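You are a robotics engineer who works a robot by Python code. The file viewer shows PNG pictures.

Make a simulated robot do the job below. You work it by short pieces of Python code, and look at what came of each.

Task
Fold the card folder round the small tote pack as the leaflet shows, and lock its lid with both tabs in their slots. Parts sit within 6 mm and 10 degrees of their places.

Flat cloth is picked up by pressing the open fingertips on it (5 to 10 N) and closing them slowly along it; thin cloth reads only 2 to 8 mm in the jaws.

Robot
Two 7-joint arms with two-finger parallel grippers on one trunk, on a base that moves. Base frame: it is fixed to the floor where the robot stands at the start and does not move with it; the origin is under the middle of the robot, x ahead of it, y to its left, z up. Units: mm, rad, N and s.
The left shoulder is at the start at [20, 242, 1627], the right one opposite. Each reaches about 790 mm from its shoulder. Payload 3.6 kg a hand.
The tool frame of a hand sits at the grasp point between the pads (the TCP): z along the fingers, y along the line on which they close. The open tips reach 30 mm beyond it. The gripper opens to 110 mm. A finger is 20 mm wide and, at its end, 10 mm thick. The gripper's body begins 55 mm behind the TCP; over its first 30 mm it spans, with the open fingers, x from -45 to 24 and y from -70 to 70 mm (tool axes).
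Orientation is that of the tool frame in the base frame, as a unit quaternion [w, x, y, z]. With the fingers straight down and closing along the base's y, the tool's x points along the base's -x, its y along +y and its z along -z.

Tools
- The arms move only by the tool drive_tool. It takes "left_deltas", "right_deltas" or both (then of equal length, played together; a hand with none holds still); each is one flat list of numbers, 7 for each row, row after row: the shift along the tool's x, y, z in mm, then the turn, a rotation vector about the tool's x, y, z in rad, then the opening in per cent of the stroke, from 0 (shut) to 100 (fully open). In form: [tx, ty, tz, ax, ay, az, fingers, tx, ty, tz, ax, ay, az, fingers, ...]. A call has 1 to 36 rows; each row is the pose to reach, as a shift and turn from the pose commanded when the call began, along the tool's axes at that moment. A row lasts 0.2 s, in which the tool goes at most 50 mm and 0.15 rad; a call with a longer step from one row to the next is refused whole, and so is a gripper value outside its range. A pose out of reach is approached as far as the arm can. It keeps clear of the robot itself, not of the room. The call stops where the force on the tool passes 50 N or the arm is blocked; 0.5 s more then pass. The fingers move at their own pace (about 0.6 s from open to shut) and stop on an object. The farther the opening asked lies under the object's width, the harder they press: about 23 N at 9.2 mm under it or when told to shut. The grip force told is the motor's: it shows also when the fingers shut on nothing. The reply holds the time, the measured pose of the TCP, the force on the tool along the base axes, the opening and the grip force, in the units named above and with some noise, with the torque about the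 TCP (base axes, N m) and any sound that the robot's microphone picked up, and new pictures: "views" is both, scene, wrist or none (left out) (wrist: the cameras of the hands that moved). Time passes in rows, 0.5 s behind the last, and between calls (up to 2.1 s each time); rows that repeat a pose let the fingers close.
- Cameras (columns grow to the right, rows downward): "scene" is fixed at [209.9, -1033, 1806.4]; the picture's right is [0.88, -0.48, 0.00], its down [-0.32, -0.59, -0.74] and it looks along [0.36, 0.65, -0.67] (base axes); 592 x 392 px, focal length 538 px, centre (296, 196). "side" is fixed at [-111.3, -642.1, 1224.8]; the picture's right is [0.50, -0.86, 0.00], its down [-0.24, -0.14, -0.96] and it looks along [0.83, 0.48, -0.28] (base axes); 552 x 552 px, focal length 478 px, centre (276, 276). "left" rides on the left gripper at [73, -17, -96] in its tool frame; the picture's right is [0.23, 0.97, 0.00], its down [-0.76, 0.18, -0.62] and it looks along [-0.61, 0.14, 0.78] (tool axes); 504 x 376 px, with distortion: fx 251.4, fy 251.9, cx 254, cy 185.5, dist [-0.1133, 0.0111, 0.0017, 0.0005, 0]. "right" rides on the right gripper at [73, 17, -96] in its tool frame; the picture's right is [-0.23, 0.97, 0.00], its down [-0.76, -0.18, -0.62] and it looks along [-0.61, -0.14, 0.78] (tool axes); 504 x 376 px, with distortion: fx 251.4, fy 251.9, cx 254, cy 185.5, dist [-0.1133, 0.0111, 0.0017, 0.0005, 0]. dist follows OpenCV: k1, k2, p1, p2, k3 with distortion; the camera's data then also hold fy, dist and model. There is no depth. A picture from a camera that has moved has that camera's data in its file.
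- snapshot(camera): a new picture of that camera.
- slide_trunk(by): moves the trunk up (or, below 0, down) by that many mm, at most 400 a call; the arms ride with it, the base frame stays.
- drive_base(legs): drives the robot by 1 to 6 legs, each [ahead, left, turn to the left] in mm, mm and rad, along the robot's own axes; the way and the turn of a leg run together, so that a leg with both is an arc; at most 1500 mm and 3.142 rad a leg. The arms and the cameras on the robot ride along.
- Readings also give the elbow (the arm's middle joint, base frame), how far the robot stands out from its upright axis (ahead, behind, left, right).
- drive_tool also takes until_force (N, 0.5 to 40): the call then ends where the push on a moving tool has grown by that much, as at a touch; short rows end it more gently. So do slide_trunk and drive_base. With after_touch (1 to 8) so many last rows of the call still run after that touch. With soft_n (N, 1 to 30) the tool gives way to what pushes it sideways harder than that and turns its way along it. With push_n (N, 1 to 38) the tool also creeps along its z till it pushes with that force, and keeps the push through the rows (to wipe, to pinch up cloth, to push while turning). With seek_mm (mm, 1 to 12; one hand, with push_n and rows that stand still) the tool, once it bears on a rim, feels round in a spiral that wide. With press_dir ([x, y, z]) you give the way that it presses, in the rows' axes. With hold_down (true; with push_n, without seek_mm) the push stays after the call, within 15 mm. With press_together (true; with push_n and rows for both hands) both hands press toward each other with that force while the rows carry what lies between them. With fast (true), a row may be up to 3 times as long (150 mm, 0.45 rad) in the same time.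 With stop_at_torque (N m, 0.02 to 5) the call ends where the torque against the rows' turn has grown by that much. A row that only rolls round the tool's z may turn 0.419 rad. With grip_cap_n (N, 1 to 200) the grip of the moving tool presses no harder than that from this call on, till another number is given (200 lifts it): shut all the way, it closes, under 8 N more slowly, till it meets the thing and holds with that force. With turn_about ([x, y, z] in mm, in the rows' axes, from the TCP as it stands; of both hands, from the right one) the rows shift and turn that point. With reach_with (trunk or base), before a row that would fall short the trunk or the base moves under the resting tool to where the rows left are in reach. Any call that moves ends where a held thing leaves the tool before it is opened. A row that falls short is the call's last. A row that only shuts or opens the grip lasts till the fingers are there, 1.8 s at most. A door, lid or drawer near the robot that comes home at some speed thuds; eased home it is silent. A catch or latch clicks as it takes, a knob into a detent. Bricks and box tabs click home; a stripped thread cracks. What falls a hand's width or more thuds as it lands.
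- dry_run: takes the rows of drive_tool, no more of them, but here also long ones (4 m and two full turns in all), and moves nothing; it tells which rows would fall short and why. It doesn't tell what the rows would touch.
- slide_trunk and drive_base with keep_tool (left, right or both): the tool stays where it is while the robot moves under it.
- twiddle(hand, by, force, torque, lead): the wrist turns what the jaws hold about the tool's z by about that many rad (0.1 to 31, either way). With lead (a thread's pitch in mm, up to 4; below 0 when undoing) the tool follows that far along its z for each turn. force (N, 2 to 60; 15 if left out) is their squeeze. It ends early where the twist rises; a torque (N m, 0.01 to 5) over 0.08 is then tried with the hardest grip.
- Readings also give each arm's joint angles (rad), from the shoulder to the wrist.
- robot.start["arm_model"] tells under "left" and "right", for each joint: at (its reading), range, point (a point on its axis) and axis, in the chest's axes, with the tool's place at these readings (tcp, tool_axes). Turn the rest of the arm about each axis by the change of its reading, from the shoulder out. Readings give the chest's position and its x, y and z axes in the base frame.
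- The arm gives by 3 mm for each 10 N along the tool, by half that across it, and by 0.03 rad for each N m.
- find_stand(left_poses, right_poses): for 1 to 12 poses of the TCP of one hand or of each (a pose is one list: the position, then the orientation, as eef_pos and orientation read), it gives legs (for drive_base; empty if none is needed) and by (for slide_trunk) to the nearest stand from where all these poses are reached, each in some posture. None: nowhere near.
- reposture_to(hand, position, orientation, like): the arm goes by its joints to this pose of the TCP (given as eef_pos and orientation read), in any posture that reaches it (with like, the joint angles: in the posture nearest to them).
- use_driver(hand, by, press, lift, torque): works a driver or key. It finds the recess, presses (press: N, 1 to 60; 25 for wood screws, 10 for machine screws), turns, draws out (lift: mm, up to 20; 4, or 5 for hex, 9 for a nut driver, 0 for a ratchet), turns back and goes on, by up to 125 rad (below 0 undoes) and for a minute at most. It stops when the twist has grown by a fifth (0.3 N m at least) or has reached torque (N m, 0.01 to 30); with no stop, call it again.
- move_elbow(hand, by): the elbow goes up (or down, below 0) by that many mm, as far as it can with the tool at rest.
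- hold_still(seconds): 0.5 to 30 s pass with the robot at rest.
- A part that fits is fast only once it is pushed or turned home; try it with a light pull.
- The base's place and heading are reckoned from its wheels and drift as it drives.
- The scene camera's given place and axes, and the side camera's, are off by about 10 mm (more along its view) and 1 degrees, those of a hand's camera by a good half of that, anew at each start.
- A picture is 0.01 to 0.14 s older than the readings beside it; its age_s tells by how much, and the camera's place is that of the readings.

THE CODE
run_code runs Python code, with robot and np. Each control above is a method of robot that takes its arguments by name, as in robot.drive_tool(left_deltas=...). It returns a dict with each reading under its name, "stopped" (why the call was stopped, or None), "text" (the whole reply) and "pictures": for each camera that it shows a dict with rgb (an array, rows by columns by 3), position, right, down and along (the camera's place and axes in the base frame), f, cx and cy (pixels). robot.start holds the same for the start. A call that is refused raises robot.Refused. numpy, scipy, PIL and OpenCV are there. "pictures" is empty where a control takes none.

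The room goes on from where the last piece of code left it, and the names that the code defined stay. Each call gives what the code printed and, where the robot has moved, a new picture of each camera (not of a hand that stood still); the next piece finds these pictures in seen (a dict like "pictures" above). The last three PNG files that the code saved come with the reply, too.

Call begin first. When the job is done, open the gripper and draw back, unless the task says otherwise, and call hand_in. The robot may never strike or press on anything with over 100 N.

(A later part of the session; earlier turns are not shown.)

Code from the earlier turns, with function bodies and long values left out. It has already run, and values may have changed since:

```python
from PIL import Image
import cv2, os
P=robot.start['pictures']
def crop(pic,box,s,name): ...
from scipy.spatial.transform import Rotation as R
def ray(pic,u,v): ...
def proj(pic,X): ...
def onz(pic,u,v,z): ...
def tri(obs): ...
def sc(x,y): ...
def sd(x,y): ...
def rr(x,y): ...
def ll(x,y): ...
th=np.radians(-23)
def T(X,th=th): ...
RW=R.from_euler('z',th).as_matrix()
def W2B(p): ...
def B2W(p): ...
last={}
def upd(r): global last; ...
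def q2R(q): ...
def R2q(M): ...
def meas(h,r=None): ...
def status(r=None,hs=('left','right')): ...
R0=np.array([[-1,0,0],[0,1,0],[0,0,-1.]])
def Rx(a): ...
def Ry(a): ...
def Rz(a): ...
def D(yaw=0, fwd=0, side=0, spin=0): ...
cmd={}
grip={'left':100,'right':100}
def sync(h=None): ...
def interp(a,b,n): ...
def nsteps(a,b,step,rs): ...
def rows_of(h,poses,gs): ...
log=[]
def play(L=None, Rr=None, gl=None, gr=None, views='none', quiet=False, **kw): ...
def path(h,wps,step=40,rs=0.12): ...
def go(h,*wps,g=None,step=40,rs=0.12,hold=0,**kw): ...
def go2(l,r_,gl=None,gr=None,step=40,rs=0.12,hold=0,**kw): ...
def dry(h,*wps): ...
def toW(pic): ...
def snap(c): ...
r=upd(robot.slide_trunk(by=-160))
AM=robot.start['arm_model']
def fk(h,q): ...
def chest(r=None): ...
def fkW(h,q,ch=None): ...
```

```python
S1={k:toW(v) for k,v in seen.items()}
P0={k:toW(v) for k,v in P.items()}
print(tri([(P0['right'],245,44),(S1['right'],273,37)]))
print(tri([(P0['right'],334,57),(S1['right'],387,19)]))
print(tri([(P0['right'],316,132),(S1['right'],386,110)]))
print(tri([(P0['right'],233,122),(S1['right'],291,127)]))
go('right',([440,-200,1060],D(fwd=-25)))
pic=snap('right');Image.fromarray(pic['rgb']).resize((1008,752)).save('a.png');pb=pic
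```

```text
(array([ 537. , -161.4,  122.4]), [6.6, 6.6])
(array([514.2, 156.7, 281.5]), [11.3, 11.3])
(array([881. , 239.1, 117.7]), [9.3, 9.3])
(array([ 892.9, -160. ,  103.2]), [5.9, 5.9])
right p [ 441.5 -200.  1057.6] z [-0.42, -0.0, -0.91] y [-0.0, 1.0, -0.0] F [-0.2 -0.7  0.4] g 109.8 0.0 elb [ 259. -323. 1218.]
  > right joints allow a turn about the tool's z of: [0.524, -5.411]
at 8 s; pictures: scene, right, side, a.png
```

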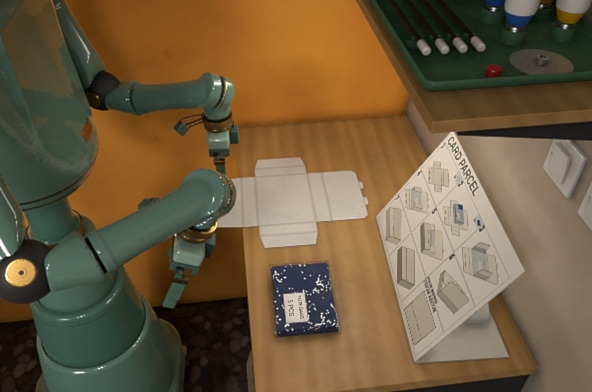

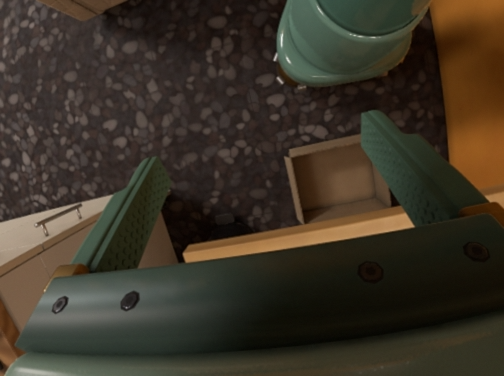

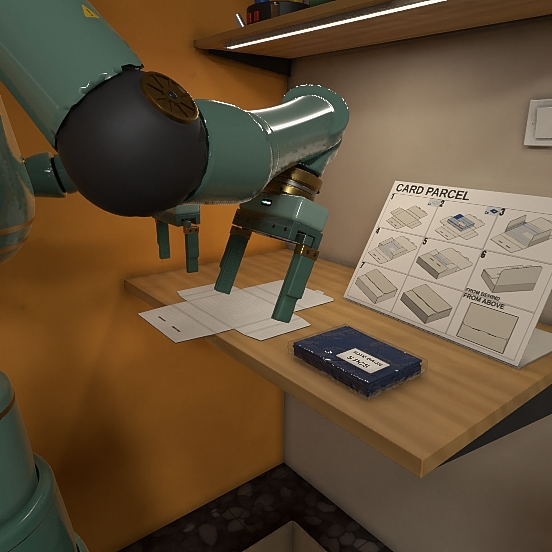

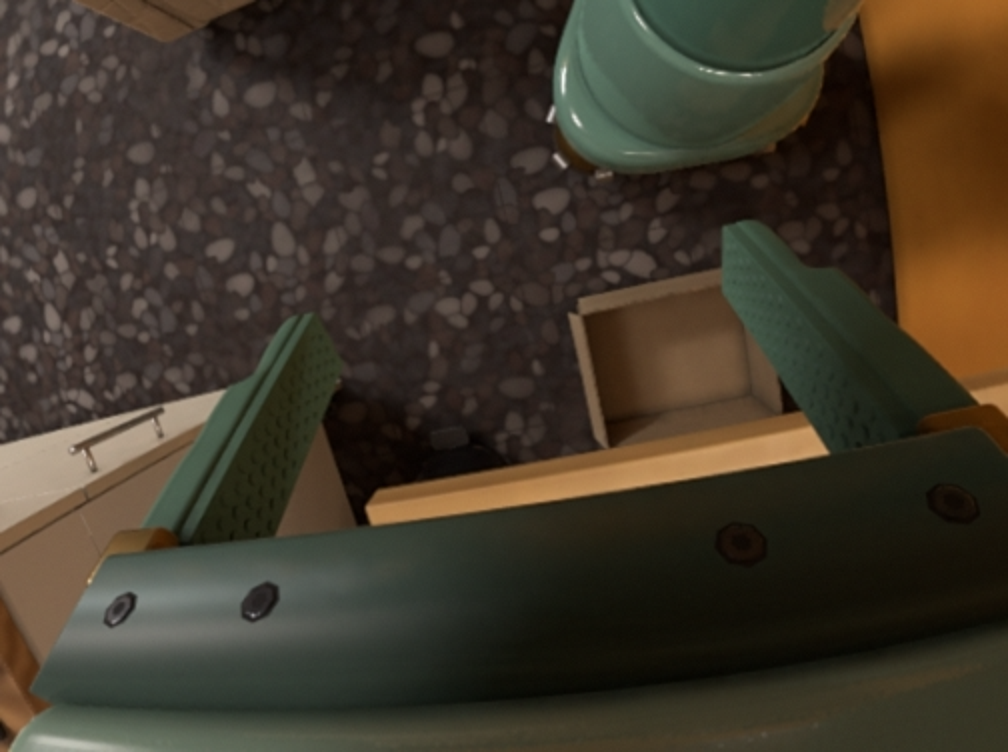

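```python
print(onz(pb,330,87,150),onz(pb,330,141,150))
go('right',([480,-200,1060],D()))
r=upd(robot.drive_base(legs=[[110,0,0]]));status();sync();print(r['robot x, y, heading'],r['stands out'])
dry('right',([760,-120,1080],D(fwd=35)),([840,-120,1050],D(fwd=40)))
```

```text
[327.9  32.3 150. ] [533.   1. 150.]
right p [ 481.8 -200.8 1059.1] z [-0.0, 0.0, -1.0] y [-0.0, 1.0, 0.0] F [-0.2  0.1 -0.2] g 109.8 0.1 elb [ 212. -267. 1171.]
  > right joints allow a turn about the tool's z of: [1.222, -5.585]
left p [ 630.3  179.8 1010.5] z [0.0, 0.0, -1.0] y [0.01, 1.0, 0.0] F [ 0.4 -0.5  0.2] g 110.4 0.0 elb [ 367.  283. 1163.]
right p [ 592.4 -201.4 1058.4] z [-0.0, 0.0, -1.0] y [-0.0, 1.0, 0.0] F [ 0.2 -0.9 -0.2] g 109.8 0.0 elb [ 322. -270. 1165.]
[246.6, -4.8, -0.406] [457.0, 314.0, 301.0, 427.0]
every row is in reach
at 11 s; pictures: scene, right, left, side
```

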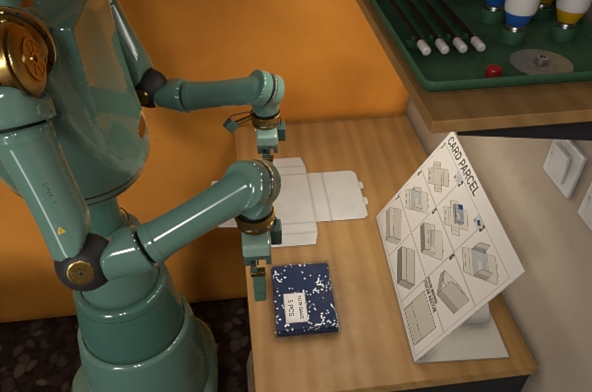

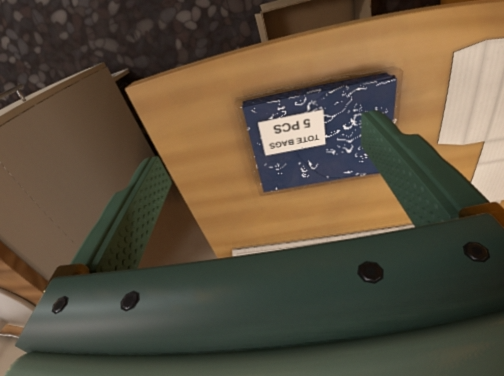

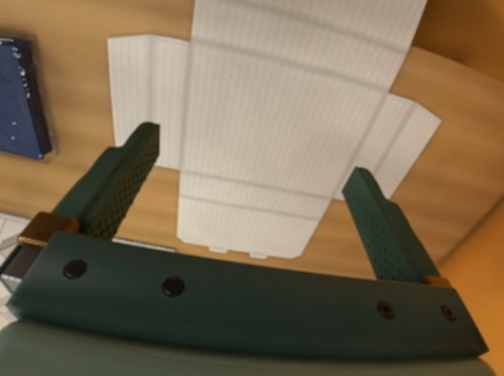

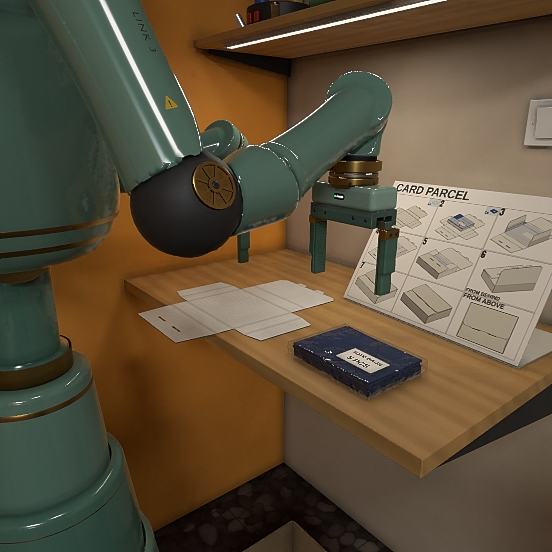

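```python
def rectify(pic,o,ex,ey,w,h,s):
    # plane picture: origin o, axes ex (right), ey (down), w x h mm, s px/mm
    X,Y=np.meshgrid(np.arange(int(w*s))/s,np.arange(int(h*s))/s)
    pts=np.array(o)+X[...,None]*np.array(ex)+Y[...,None]*np.array(ey)
    uv=proj(pic,pts.reshape(-1,3)).reshape(X.shape+(2,)).astype(np.float32)
    return cv2.remap(pic['rgb'],uv[...,0],uv[...,1],cv2.INTER_CUBIC)
def big(pic,name,s=2.5,box=None,rot=True):
    im=Image.fromarray(pic['rgb'])
    if box: im=im.crop(box)
    im=im.resize((int(im.width*s),int(im.height*s)),Image.LANCZOS)
    if rot: im=im.rotate(180)
    im.save(name)
go('right',([760,-120,1080],D(fwd=35)),([850,-190,1030],D(fwd=40)))
lp1=snap('right');big(lp1,'a.png',3,(0,0,504,260))
go('right',([850,-40,1030],D(fwd=40)))
lp2=snap('right');big(lp2,'b.png',3,(0,0,504,260))
go('right',([890,-120,1110],D(fwd=40)))
lp3=snap('right');big(lp3,'c.png',3,(0,0,504,260))
```

```text
right p [ 852.6 -189.4 1030. ] z [0.64, 0.01, -0.77] y [-0.0, 1.0, 0.0] F [-0.4 -0.7  0.7] g 109.8 0.0 elb [ 452. -121. 1209.]
  > right joints allow a turn about the tool's z of: [1.047, -5.585]
right p [ 850.6  -37.8 1030. ] z [0.64, 0.0, -0.77] y [0.0, 1.0, 0.0] F [ 0.5 -0.1  0.3] g 109.8 0.1 elb [ 442.  -71. 1215.]
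  > right joints allow a turn about the tool's z of: [0.0, -6.283]
right p [ 890.3 -120.3 1110.1] z [0.64, 0.0, -0.77] y [-0.0, 1.0, 0.0] F [-0.4 -0.6  0.1] g 109.8 0.0 elb [ 481. -104. 1241.]
  > right joints allow a turn about the tool's z of: [0.524, -5.934]
at 16 s; pictures: scene, right, side, a.png, b.png, c.png
```

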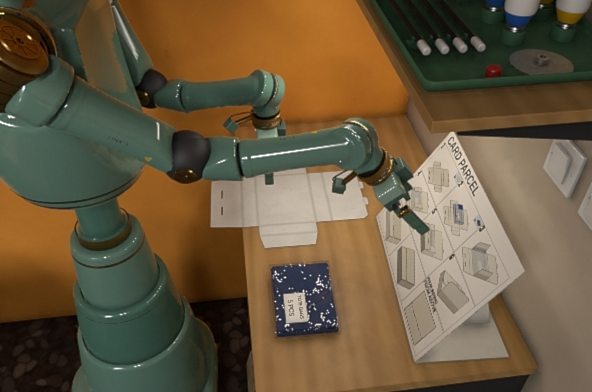

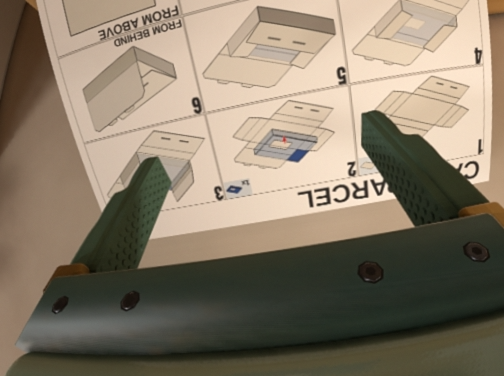

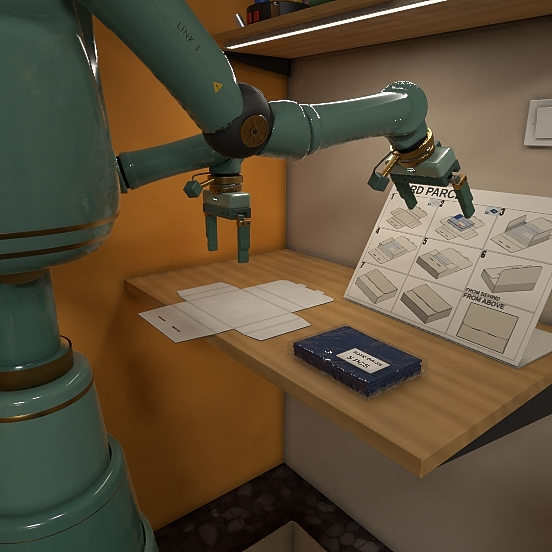

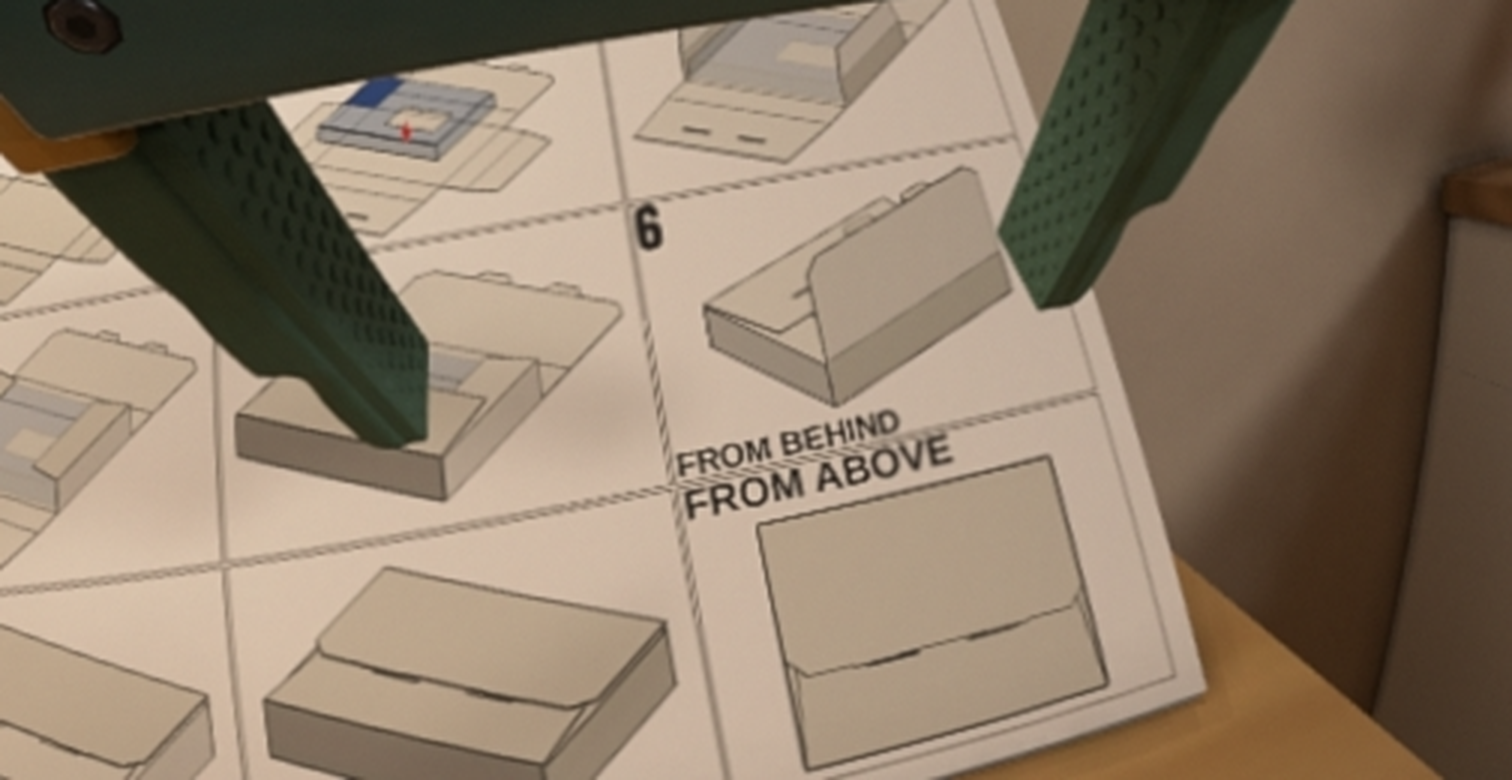

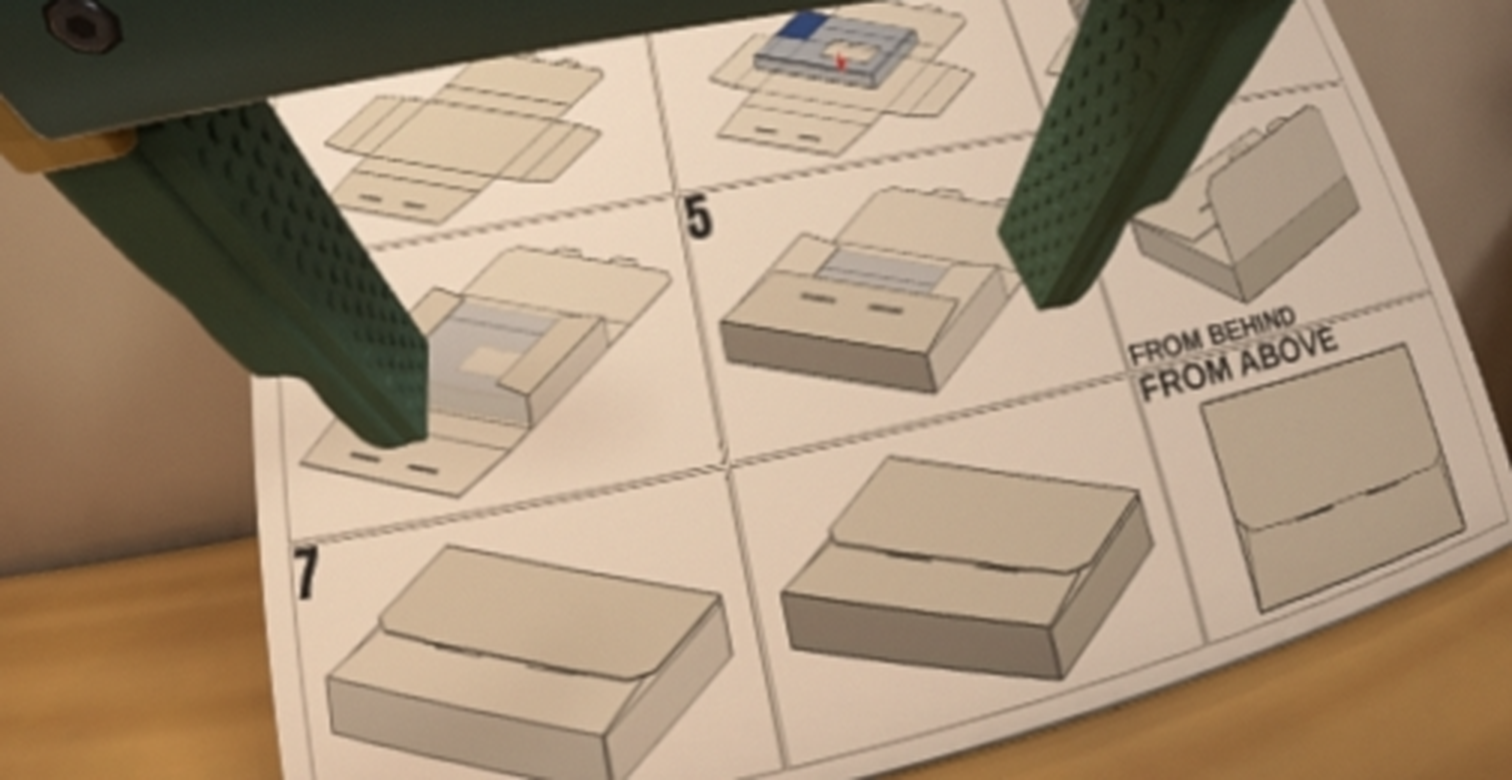

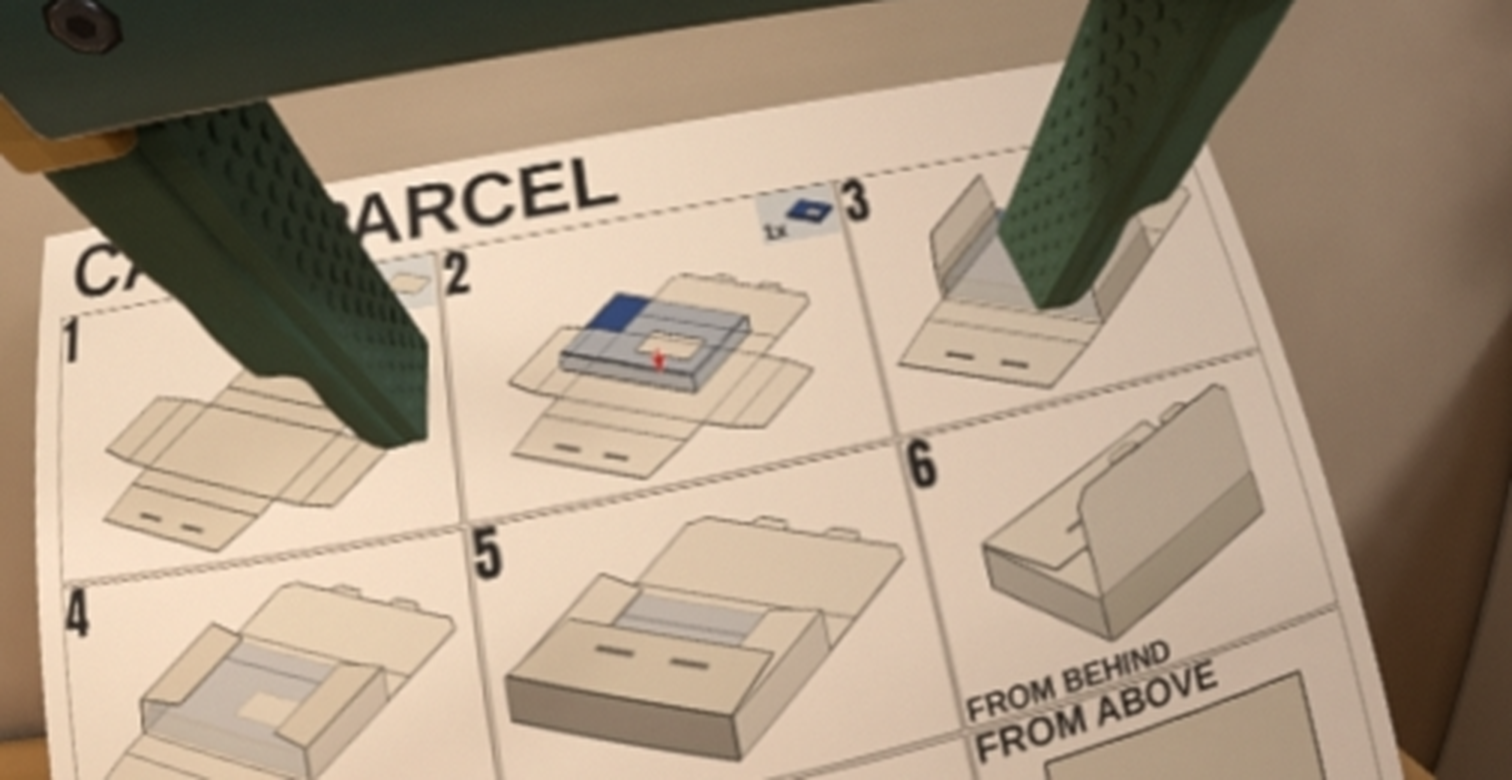

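```python
go('right',([780,-120,1080],D(fwd=20)),([720,-100,1000],D()))
pk1=snap('right')
go('left',([830,200,960],D(fwd=0)))
c1=snap('left');big(c1,'a.png',3,(0,0,504,280))
go('left',([740,210,1040],D(fwd=0)))
c2=snap('left');big(c2,'b.png',3,(0,0,504,280))
big(pk1,'c.png',3,(0,0,504,280))
```

```text
right p [ 720.1  -98.4 1001.1] z [0.0, -0.0, -1.0] y [-0.0, 1.0, -0.0] F [-0.  -0.4 -0.5] g 109.8 0.0 elb [ 431.  -99. 1200.]
  > right joints allow a turn about the tool's z of: [0.524, -5.76]
left p [771.7 196.5 976.8] z [0.0, 0.0, -1.0] y [0.01, 1.0, 0.0] F [ 0.6 -1.5  0.4] g 110.4 0.0 elb [ 525.  266. 1302.]
  > left hand out of reach, approached as far as the arm can: row 5 (row 5: the arm is stretched; short by 29.0 mm and 0.0 rad)
  > left joints allow a turn about the tool's z of: [3.665, -2.269]
left p [ 681.4  204.5 1055.9] z [0.0, -0.0, -1.0] y [0.0, 1.0, -0.0] F [-0.1  0.3  0.3] g 110.4 0.1 elb [ 410.  285. 1183.]
  > left joints allow a turn about the tool's z of: [4.538, -0.175]
at 21 s; pictures: scene, right, left, side, a.png, b.png, c.png
```

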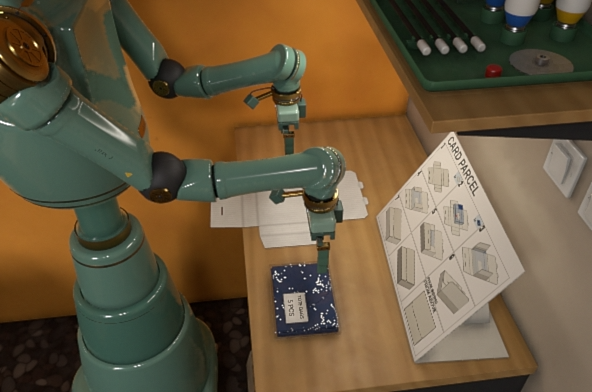

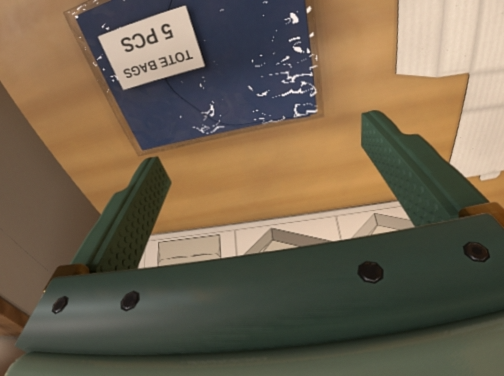

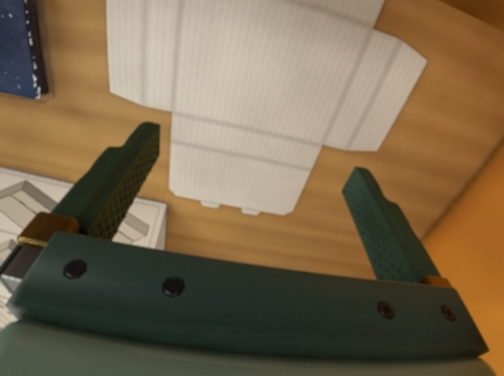

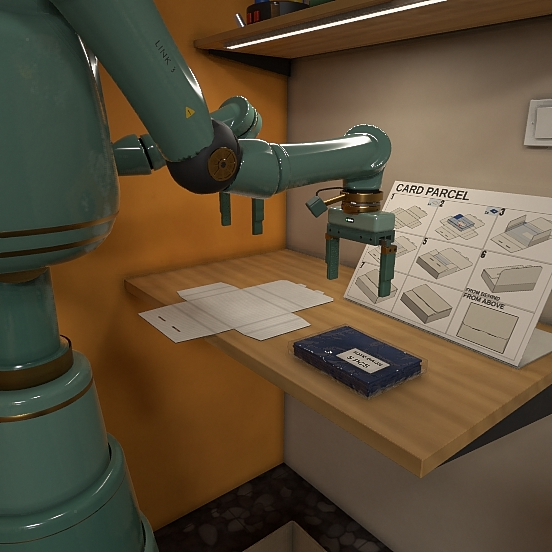

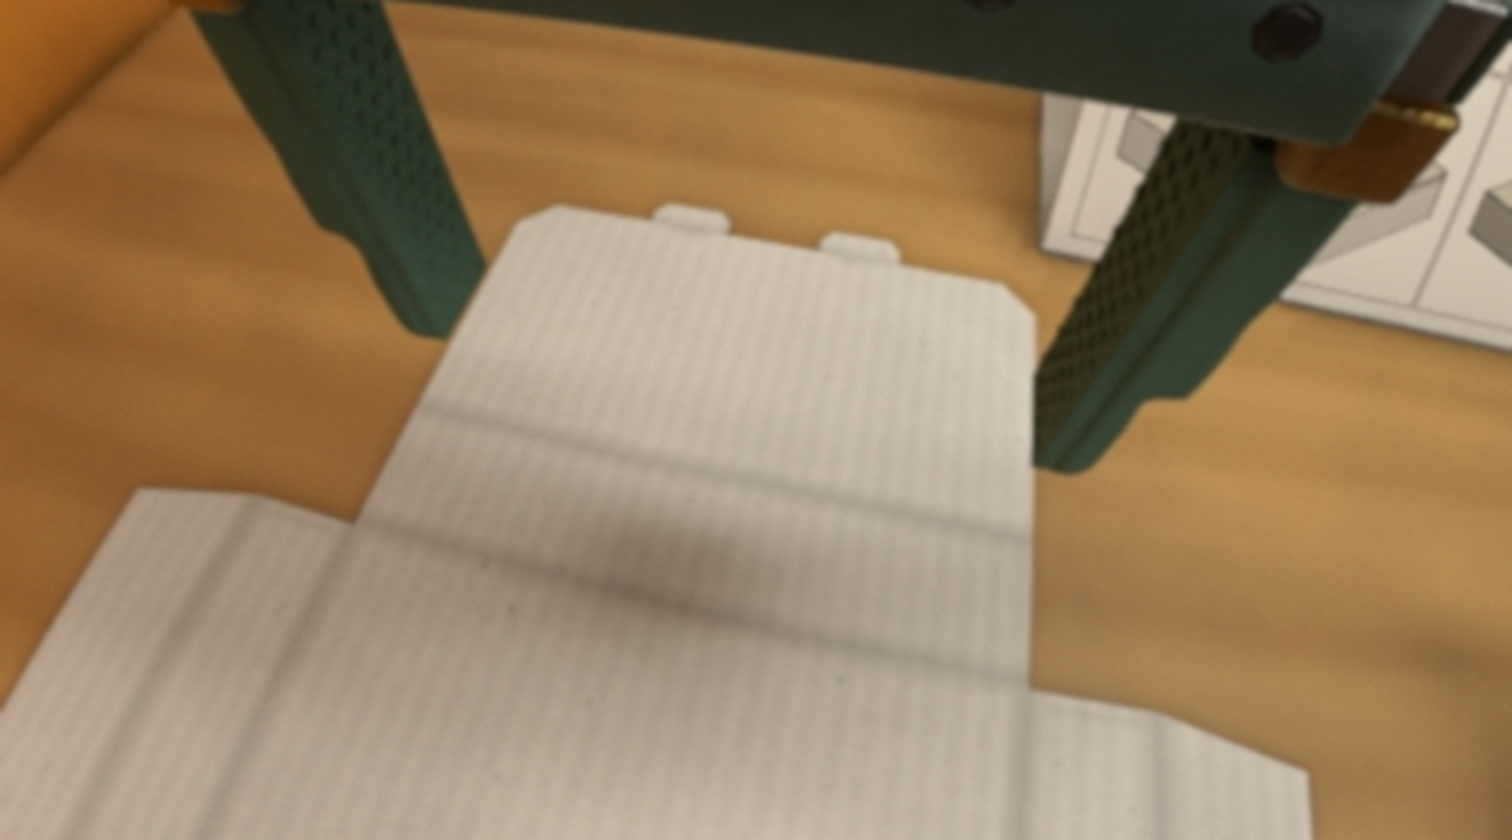

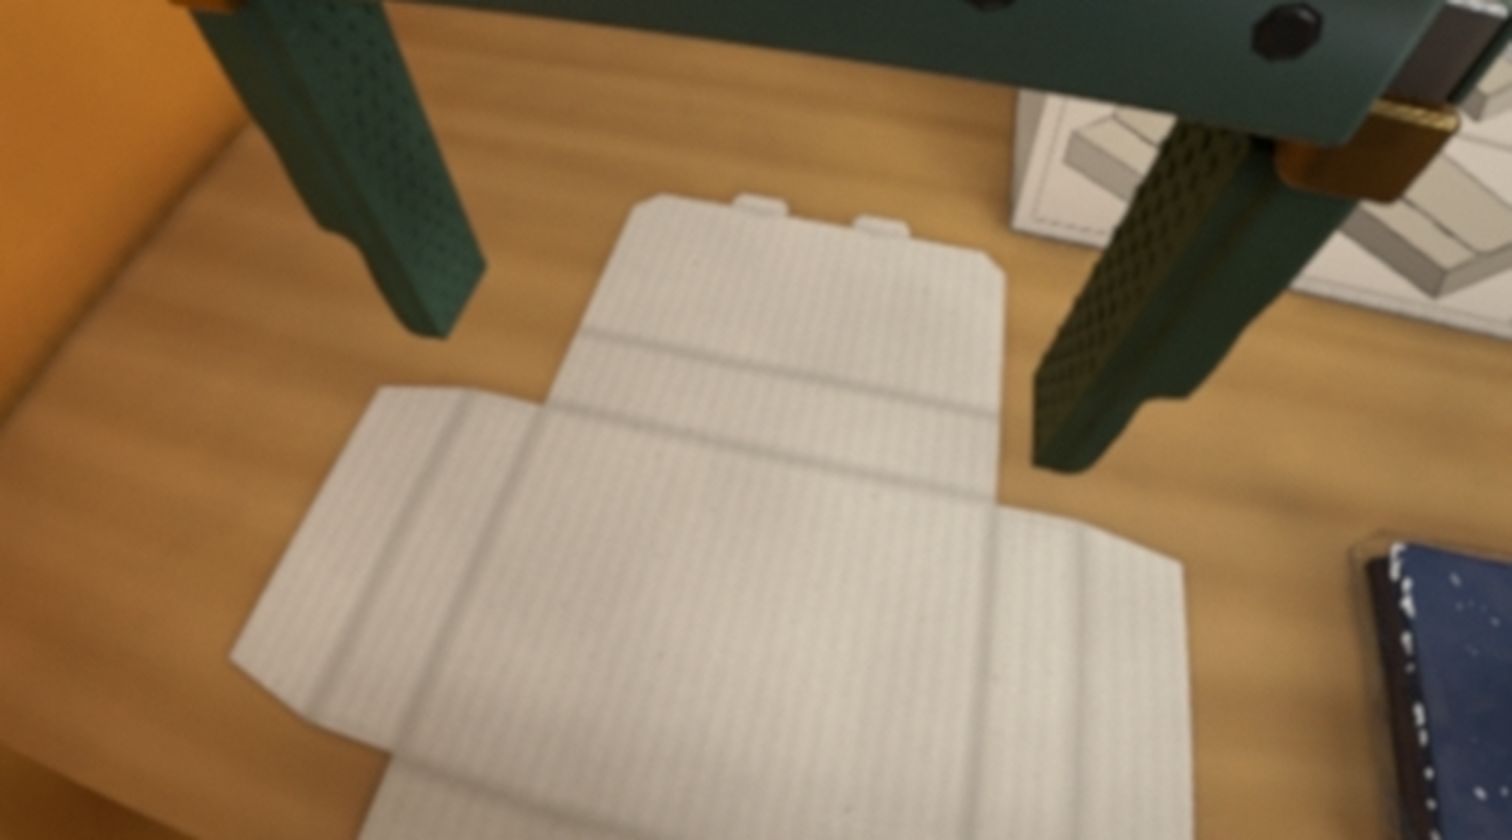

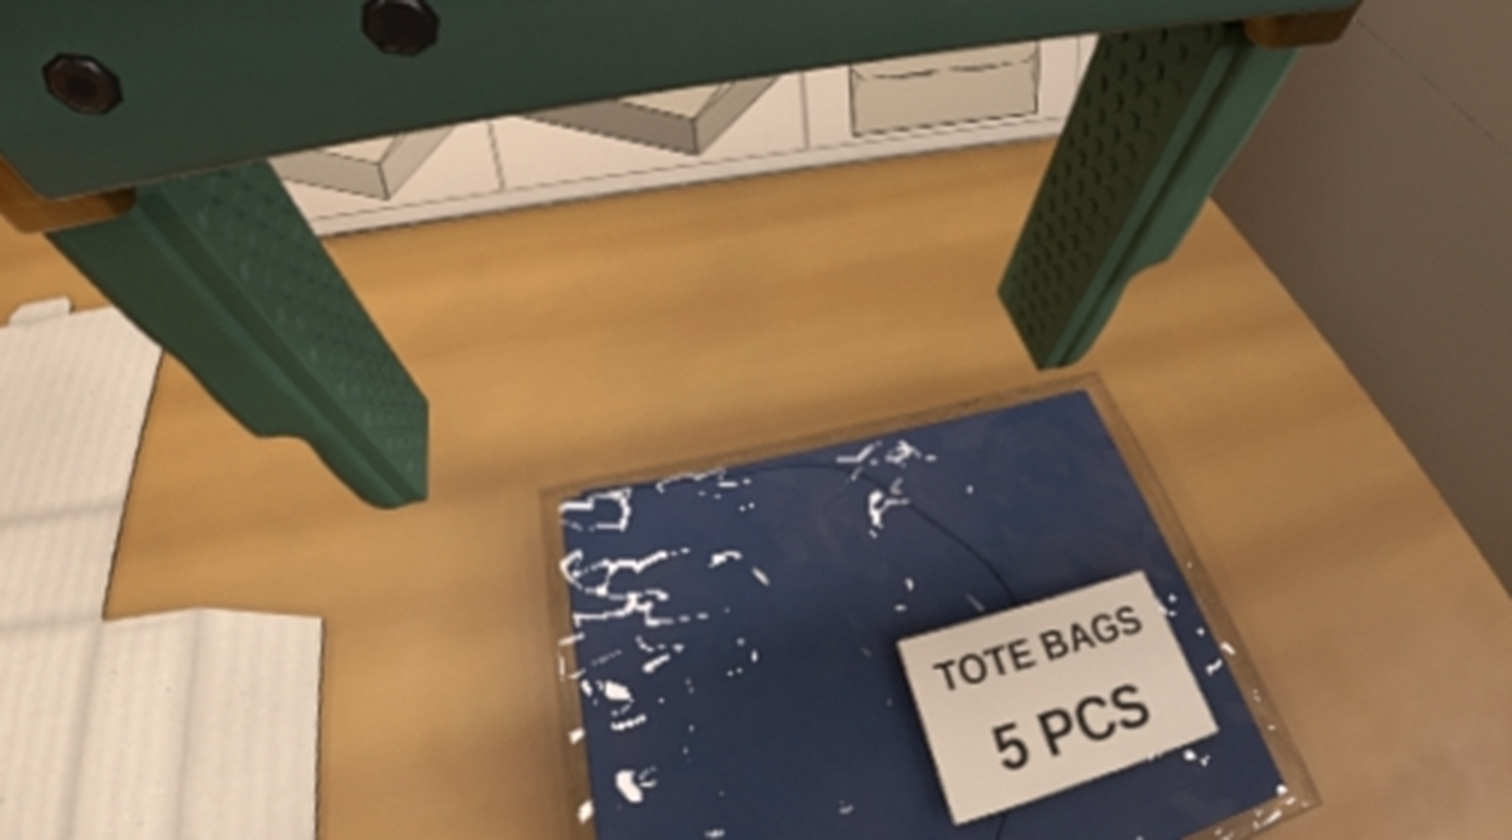

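```python
_play=play
def play(L=None,Rr=None,*a,**kw):
    r=_play(L,Rr,*a,**kw)
    for h,ps in (('left',L),('right',Rr)):
        if ps and (h+' hand out of reach' in r['text']): sync(h)
    return r
sync()
from PIL import ImageDraw
def top(pic,z,u0,u1,v0,v1,s=2.5,name=None,grid=20):
    # picture: up=+u, right=-v
    im=Image.fromarray(rectify(pic,[u1,v1,z],[0,-1,0],[-1,0,0],v1-v0,u1-u0,s));d=ImageDraw.Draw(im,'RGBA')
    if grid:
        for u in range(int(np.ceil(u0/grid))*grid,int(u1)+1,grid):
            y=(u1-u)*s;d.line([(0,y),(im.width,y)],fill=(0,120,255,70));d.text((2,y-11),str(u),fill=(0,0,255,255))
        for v in range(int(np.ceil(v0/grid))*grid,int(v1)+1,grid):
            x=(v1-v)*s;d.line([(x,0),(x,im.height)],fill=(0,120,255,70));d.text((x+2,2),str(v),fill=(0,0,255,255))
    if name: im.save(name)
    return im
go('left',([560,215,1040],D(fwd=0)))
c3=snap('left')
top(c3,854,460,920,20,410,2.3,'a.png');top(c2,854,460,920,20,410,2.3,'b.png');top(c1,854,460,920,20,410,2.3,'c.png')
```

```text
left p [ 559.7  215.4 1039.8] z [0.0, 0.0, -1.0] y [0.0, 1.0, 0.0] F [ 1.  -0.4  0.3] g 110.4 0.0 elb [ 297.  305. 1141.]
  > left joints allow a turn about the tool's z of: [4.712, 0.0]
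at 22 s; pictures: scene, left, side, a.png, b.png, c.png
```

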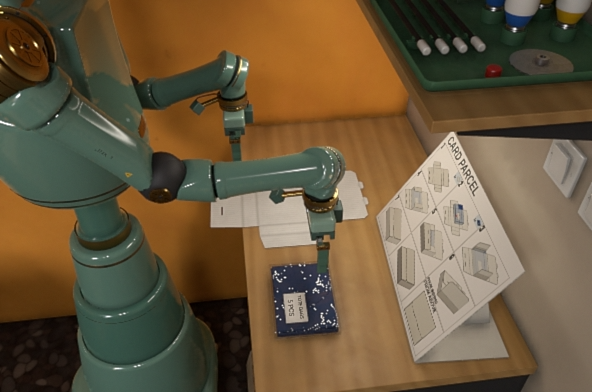

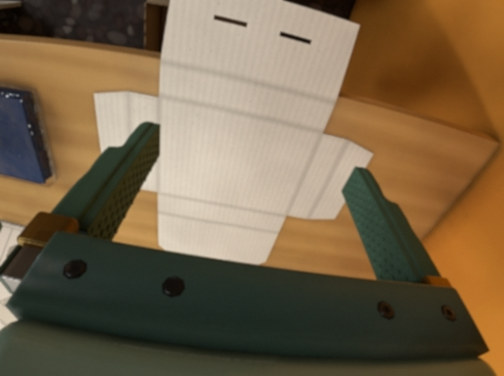

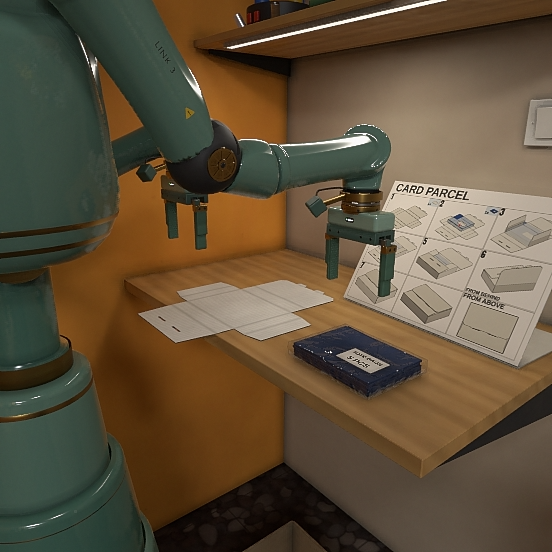

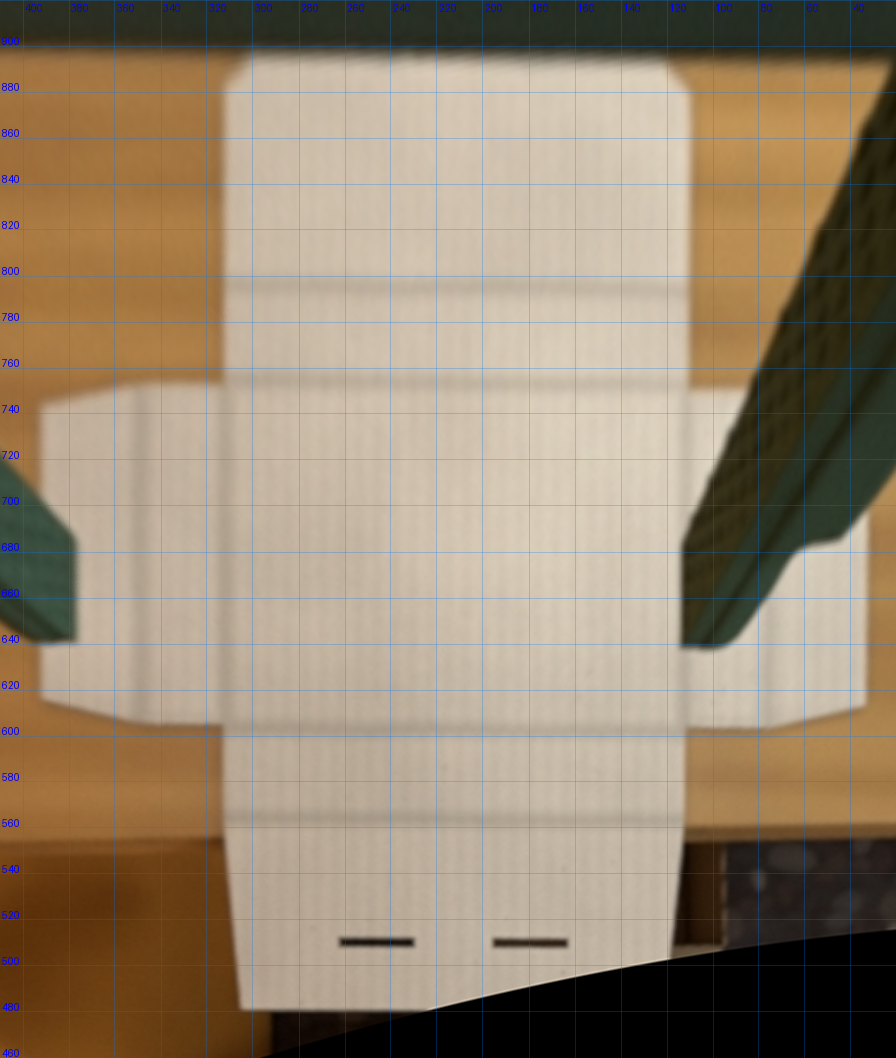

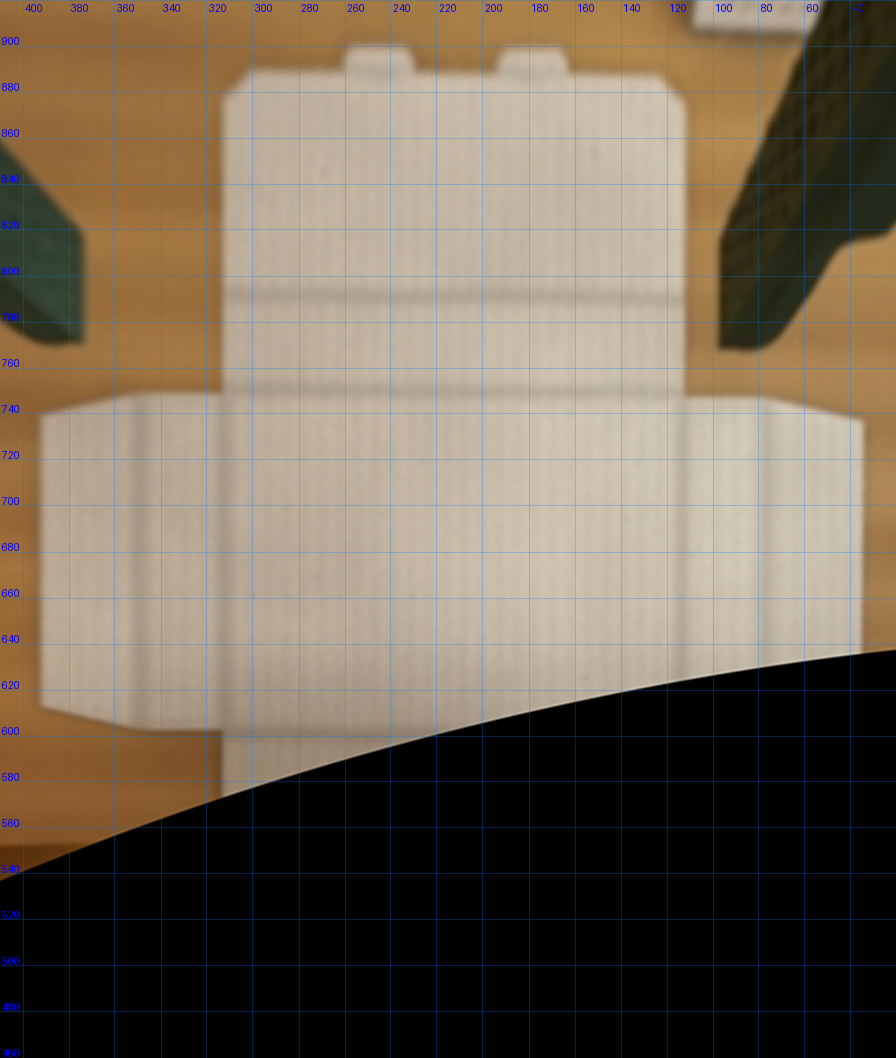

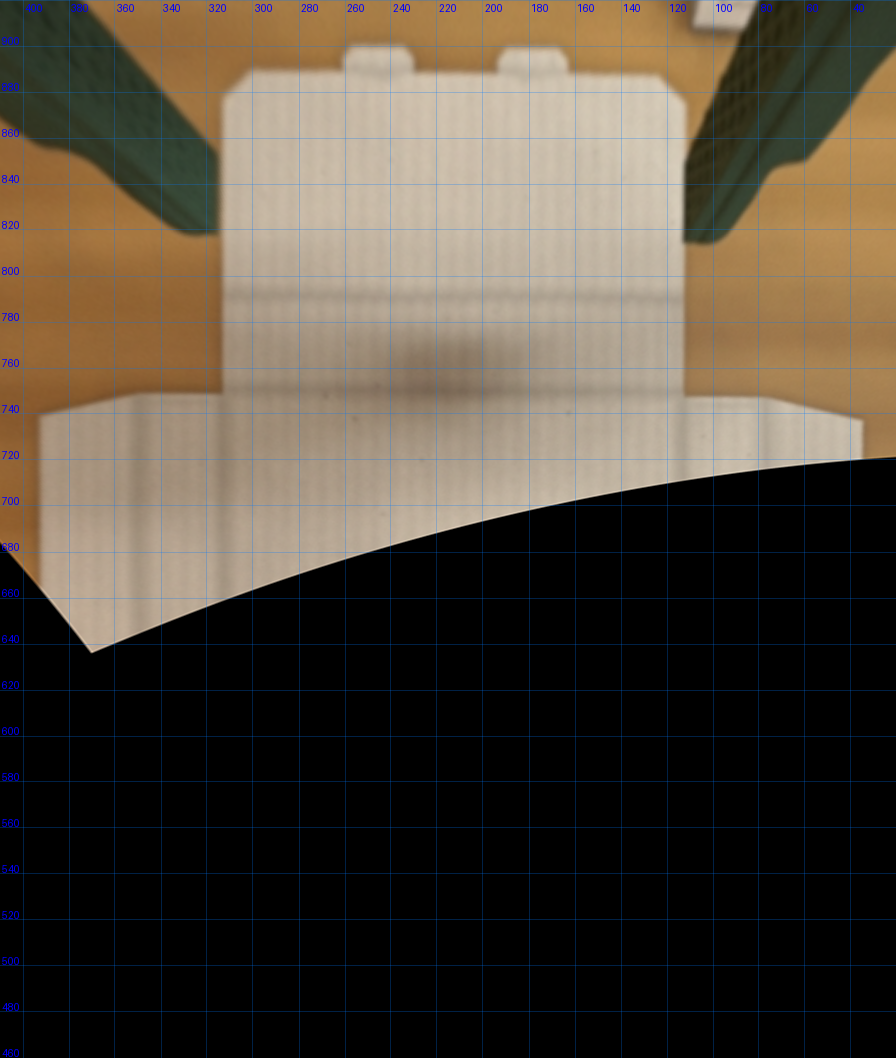

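```python
go2(([660,290,1090],D(fwd=20)),([660,-160,1090],D(fwd=20)))
r=upd(robot.drive_base(legs=[[25,-52,0]]));sync()
r=upd(robot.slide_trunk(by=-60));sync()
r=upd(robot.slide_trunk(by=-90,keep_tool='both'));print(r['text']);status();sync();print(chest())
```

```text
left p [ 660.4  291.6 1088.2] z [0.34, -0.0, -0.94] y [-0.0, 1.0, -0.0] F [-0.4 -0.6 -0.1] g 110.4 0.0 elb [ 346.  398. 1159.]
right p [ 658.2 -158.  1089.5] z [0.34, 0.01, -0.94] y [-0.0, 1.0, 0.01] F [-0.1  0.6  0.3] g 109.8 0.0 elb [ 332. -129. 1147.]
  > left joints allow a turn about the tool's z of: [4.538, -1.047]
  > right joints allow a turn about the tool's z of: [0.0, -5.934]
t: 28.2
left_eef_pos: [724.6, -48.2, 1027.5]
left_orientation: [0.17, 0.195, 0.965, -0.034]
left_wrist_force: [-0.1, 0.2, -0.3]
left_wrist_torque: [-0.01, 0.0, -0.01]
left_grip_width: 110.4
left_finger_force: 0.0
left_joint angles: [0.208, -0.105, -0.059, 2.025, 0.756, -2.353, 0.892]
left_elbow: [437.7, 82.3, 1063.3]
left hand out of reach, approached as far as the arm can: row 1
right_eef_pos: [548.6, -459.3, 1031.3]
right_orientation: [0.169, 0.196, 0.965, -0.034]
right_wrist_force: [0.1, 0.3, -0.2]
right_wrist_torque: [0.0, 0.02, 0.02]
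right_grip_width: 109.8
right_finger_force: 0.2
right_joint angles: [0.215, -0.009, 0.024, 2.037, 2.246, 2.381, 2.213]
right_elbow: [264.1, -330.7, 1059.1]
trunk travel left (down, up): [-475.0, 288.0]
robot x, y, heading: [252.7, -61.6, -0.412]
stands out: [452.0, 325.0, 301.0, 317.0]
chest position: [262.5, -68.0, 1362.3]
chest axes: [[0.9175, -0.3961, -0.0363], [0.3964, 0.9181, -0.0001], [0.0334, -0.0143, 0.9993]]
left p [ 685.8  238.8 1027.5] z [0.34, 0.0, -0.94] y [-0.0, 1.0, 0.0] F [-0.2  0.1 -0.3] g 110.4 0.0 elb [ 371.  247. 1063.]
right p [ 684.5 -208.4 1031.3] z [0.34, 0.0, -0.94] y [-0.0, 1.0, 0.0] F [-0.   0.3 -0.2] g 109.8 0.2 elb [ 372. -201. 1059.]
(array([ 268.2,   40. , 1362.3]), array([[ 1.,  0.,  0.],
       [-0.,  1., -0.],
       [-0., -0.,  1.]]))
at 28 s; pictures: scene, right, left, side
```

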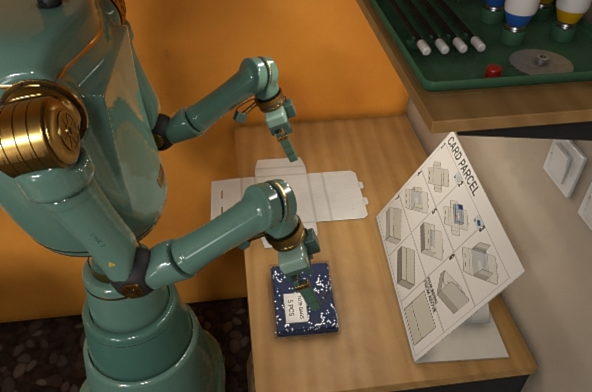

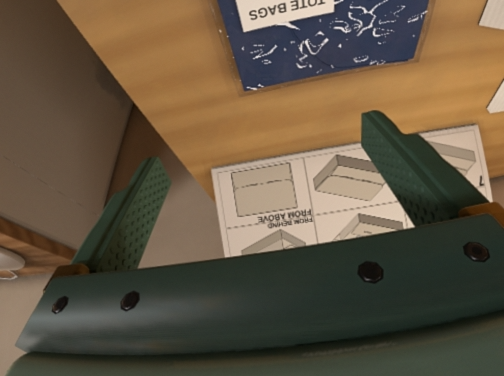

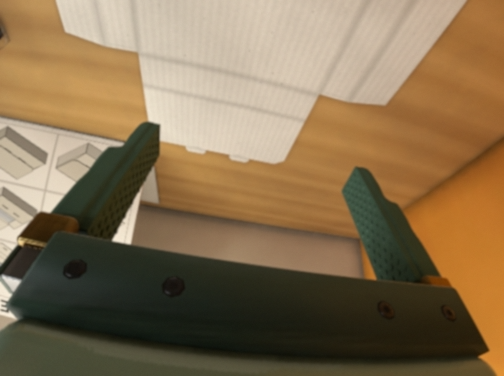

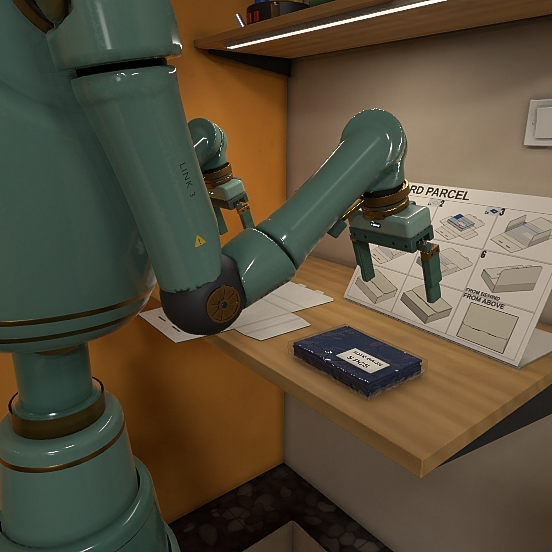

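```python
dry('left',([688,240,960],D(yaw=-90)),([688,-20,950],None),([688,-30,885],None),([688,-30,930],None),([677,315,930],None),([677,315,887],None))
dry('right',([688,-240,960],D(yaw=90)),([688,-235,885],None),([688,-235,930],None),([677,110,930],None),([677,110,887],None))
print(robot.find_stand(left_poses=[list(W2B(p))+R2q(RW@D(yaw=-90)) for p in ([688,-30,885],[677,315,887],[677,315,950])],right_poses=[list(W2B(p))+R2q(RW@D(yaw=90)) for p in ([688,-235,885],[677,110,887],[688,-235,950])])['text'])
```

```text
every row is in reach
right hand would fall short: row 10, 11 (row 10: the arm would meet the robot's body; short by 53.0 mm and 0.0 rad; another posture of the arm reaches the last pose; with reach_with the robot looks for a place from which the rows are in reach)
legs: []
by: -200.0
at 28 s; pictures: scene, side
```

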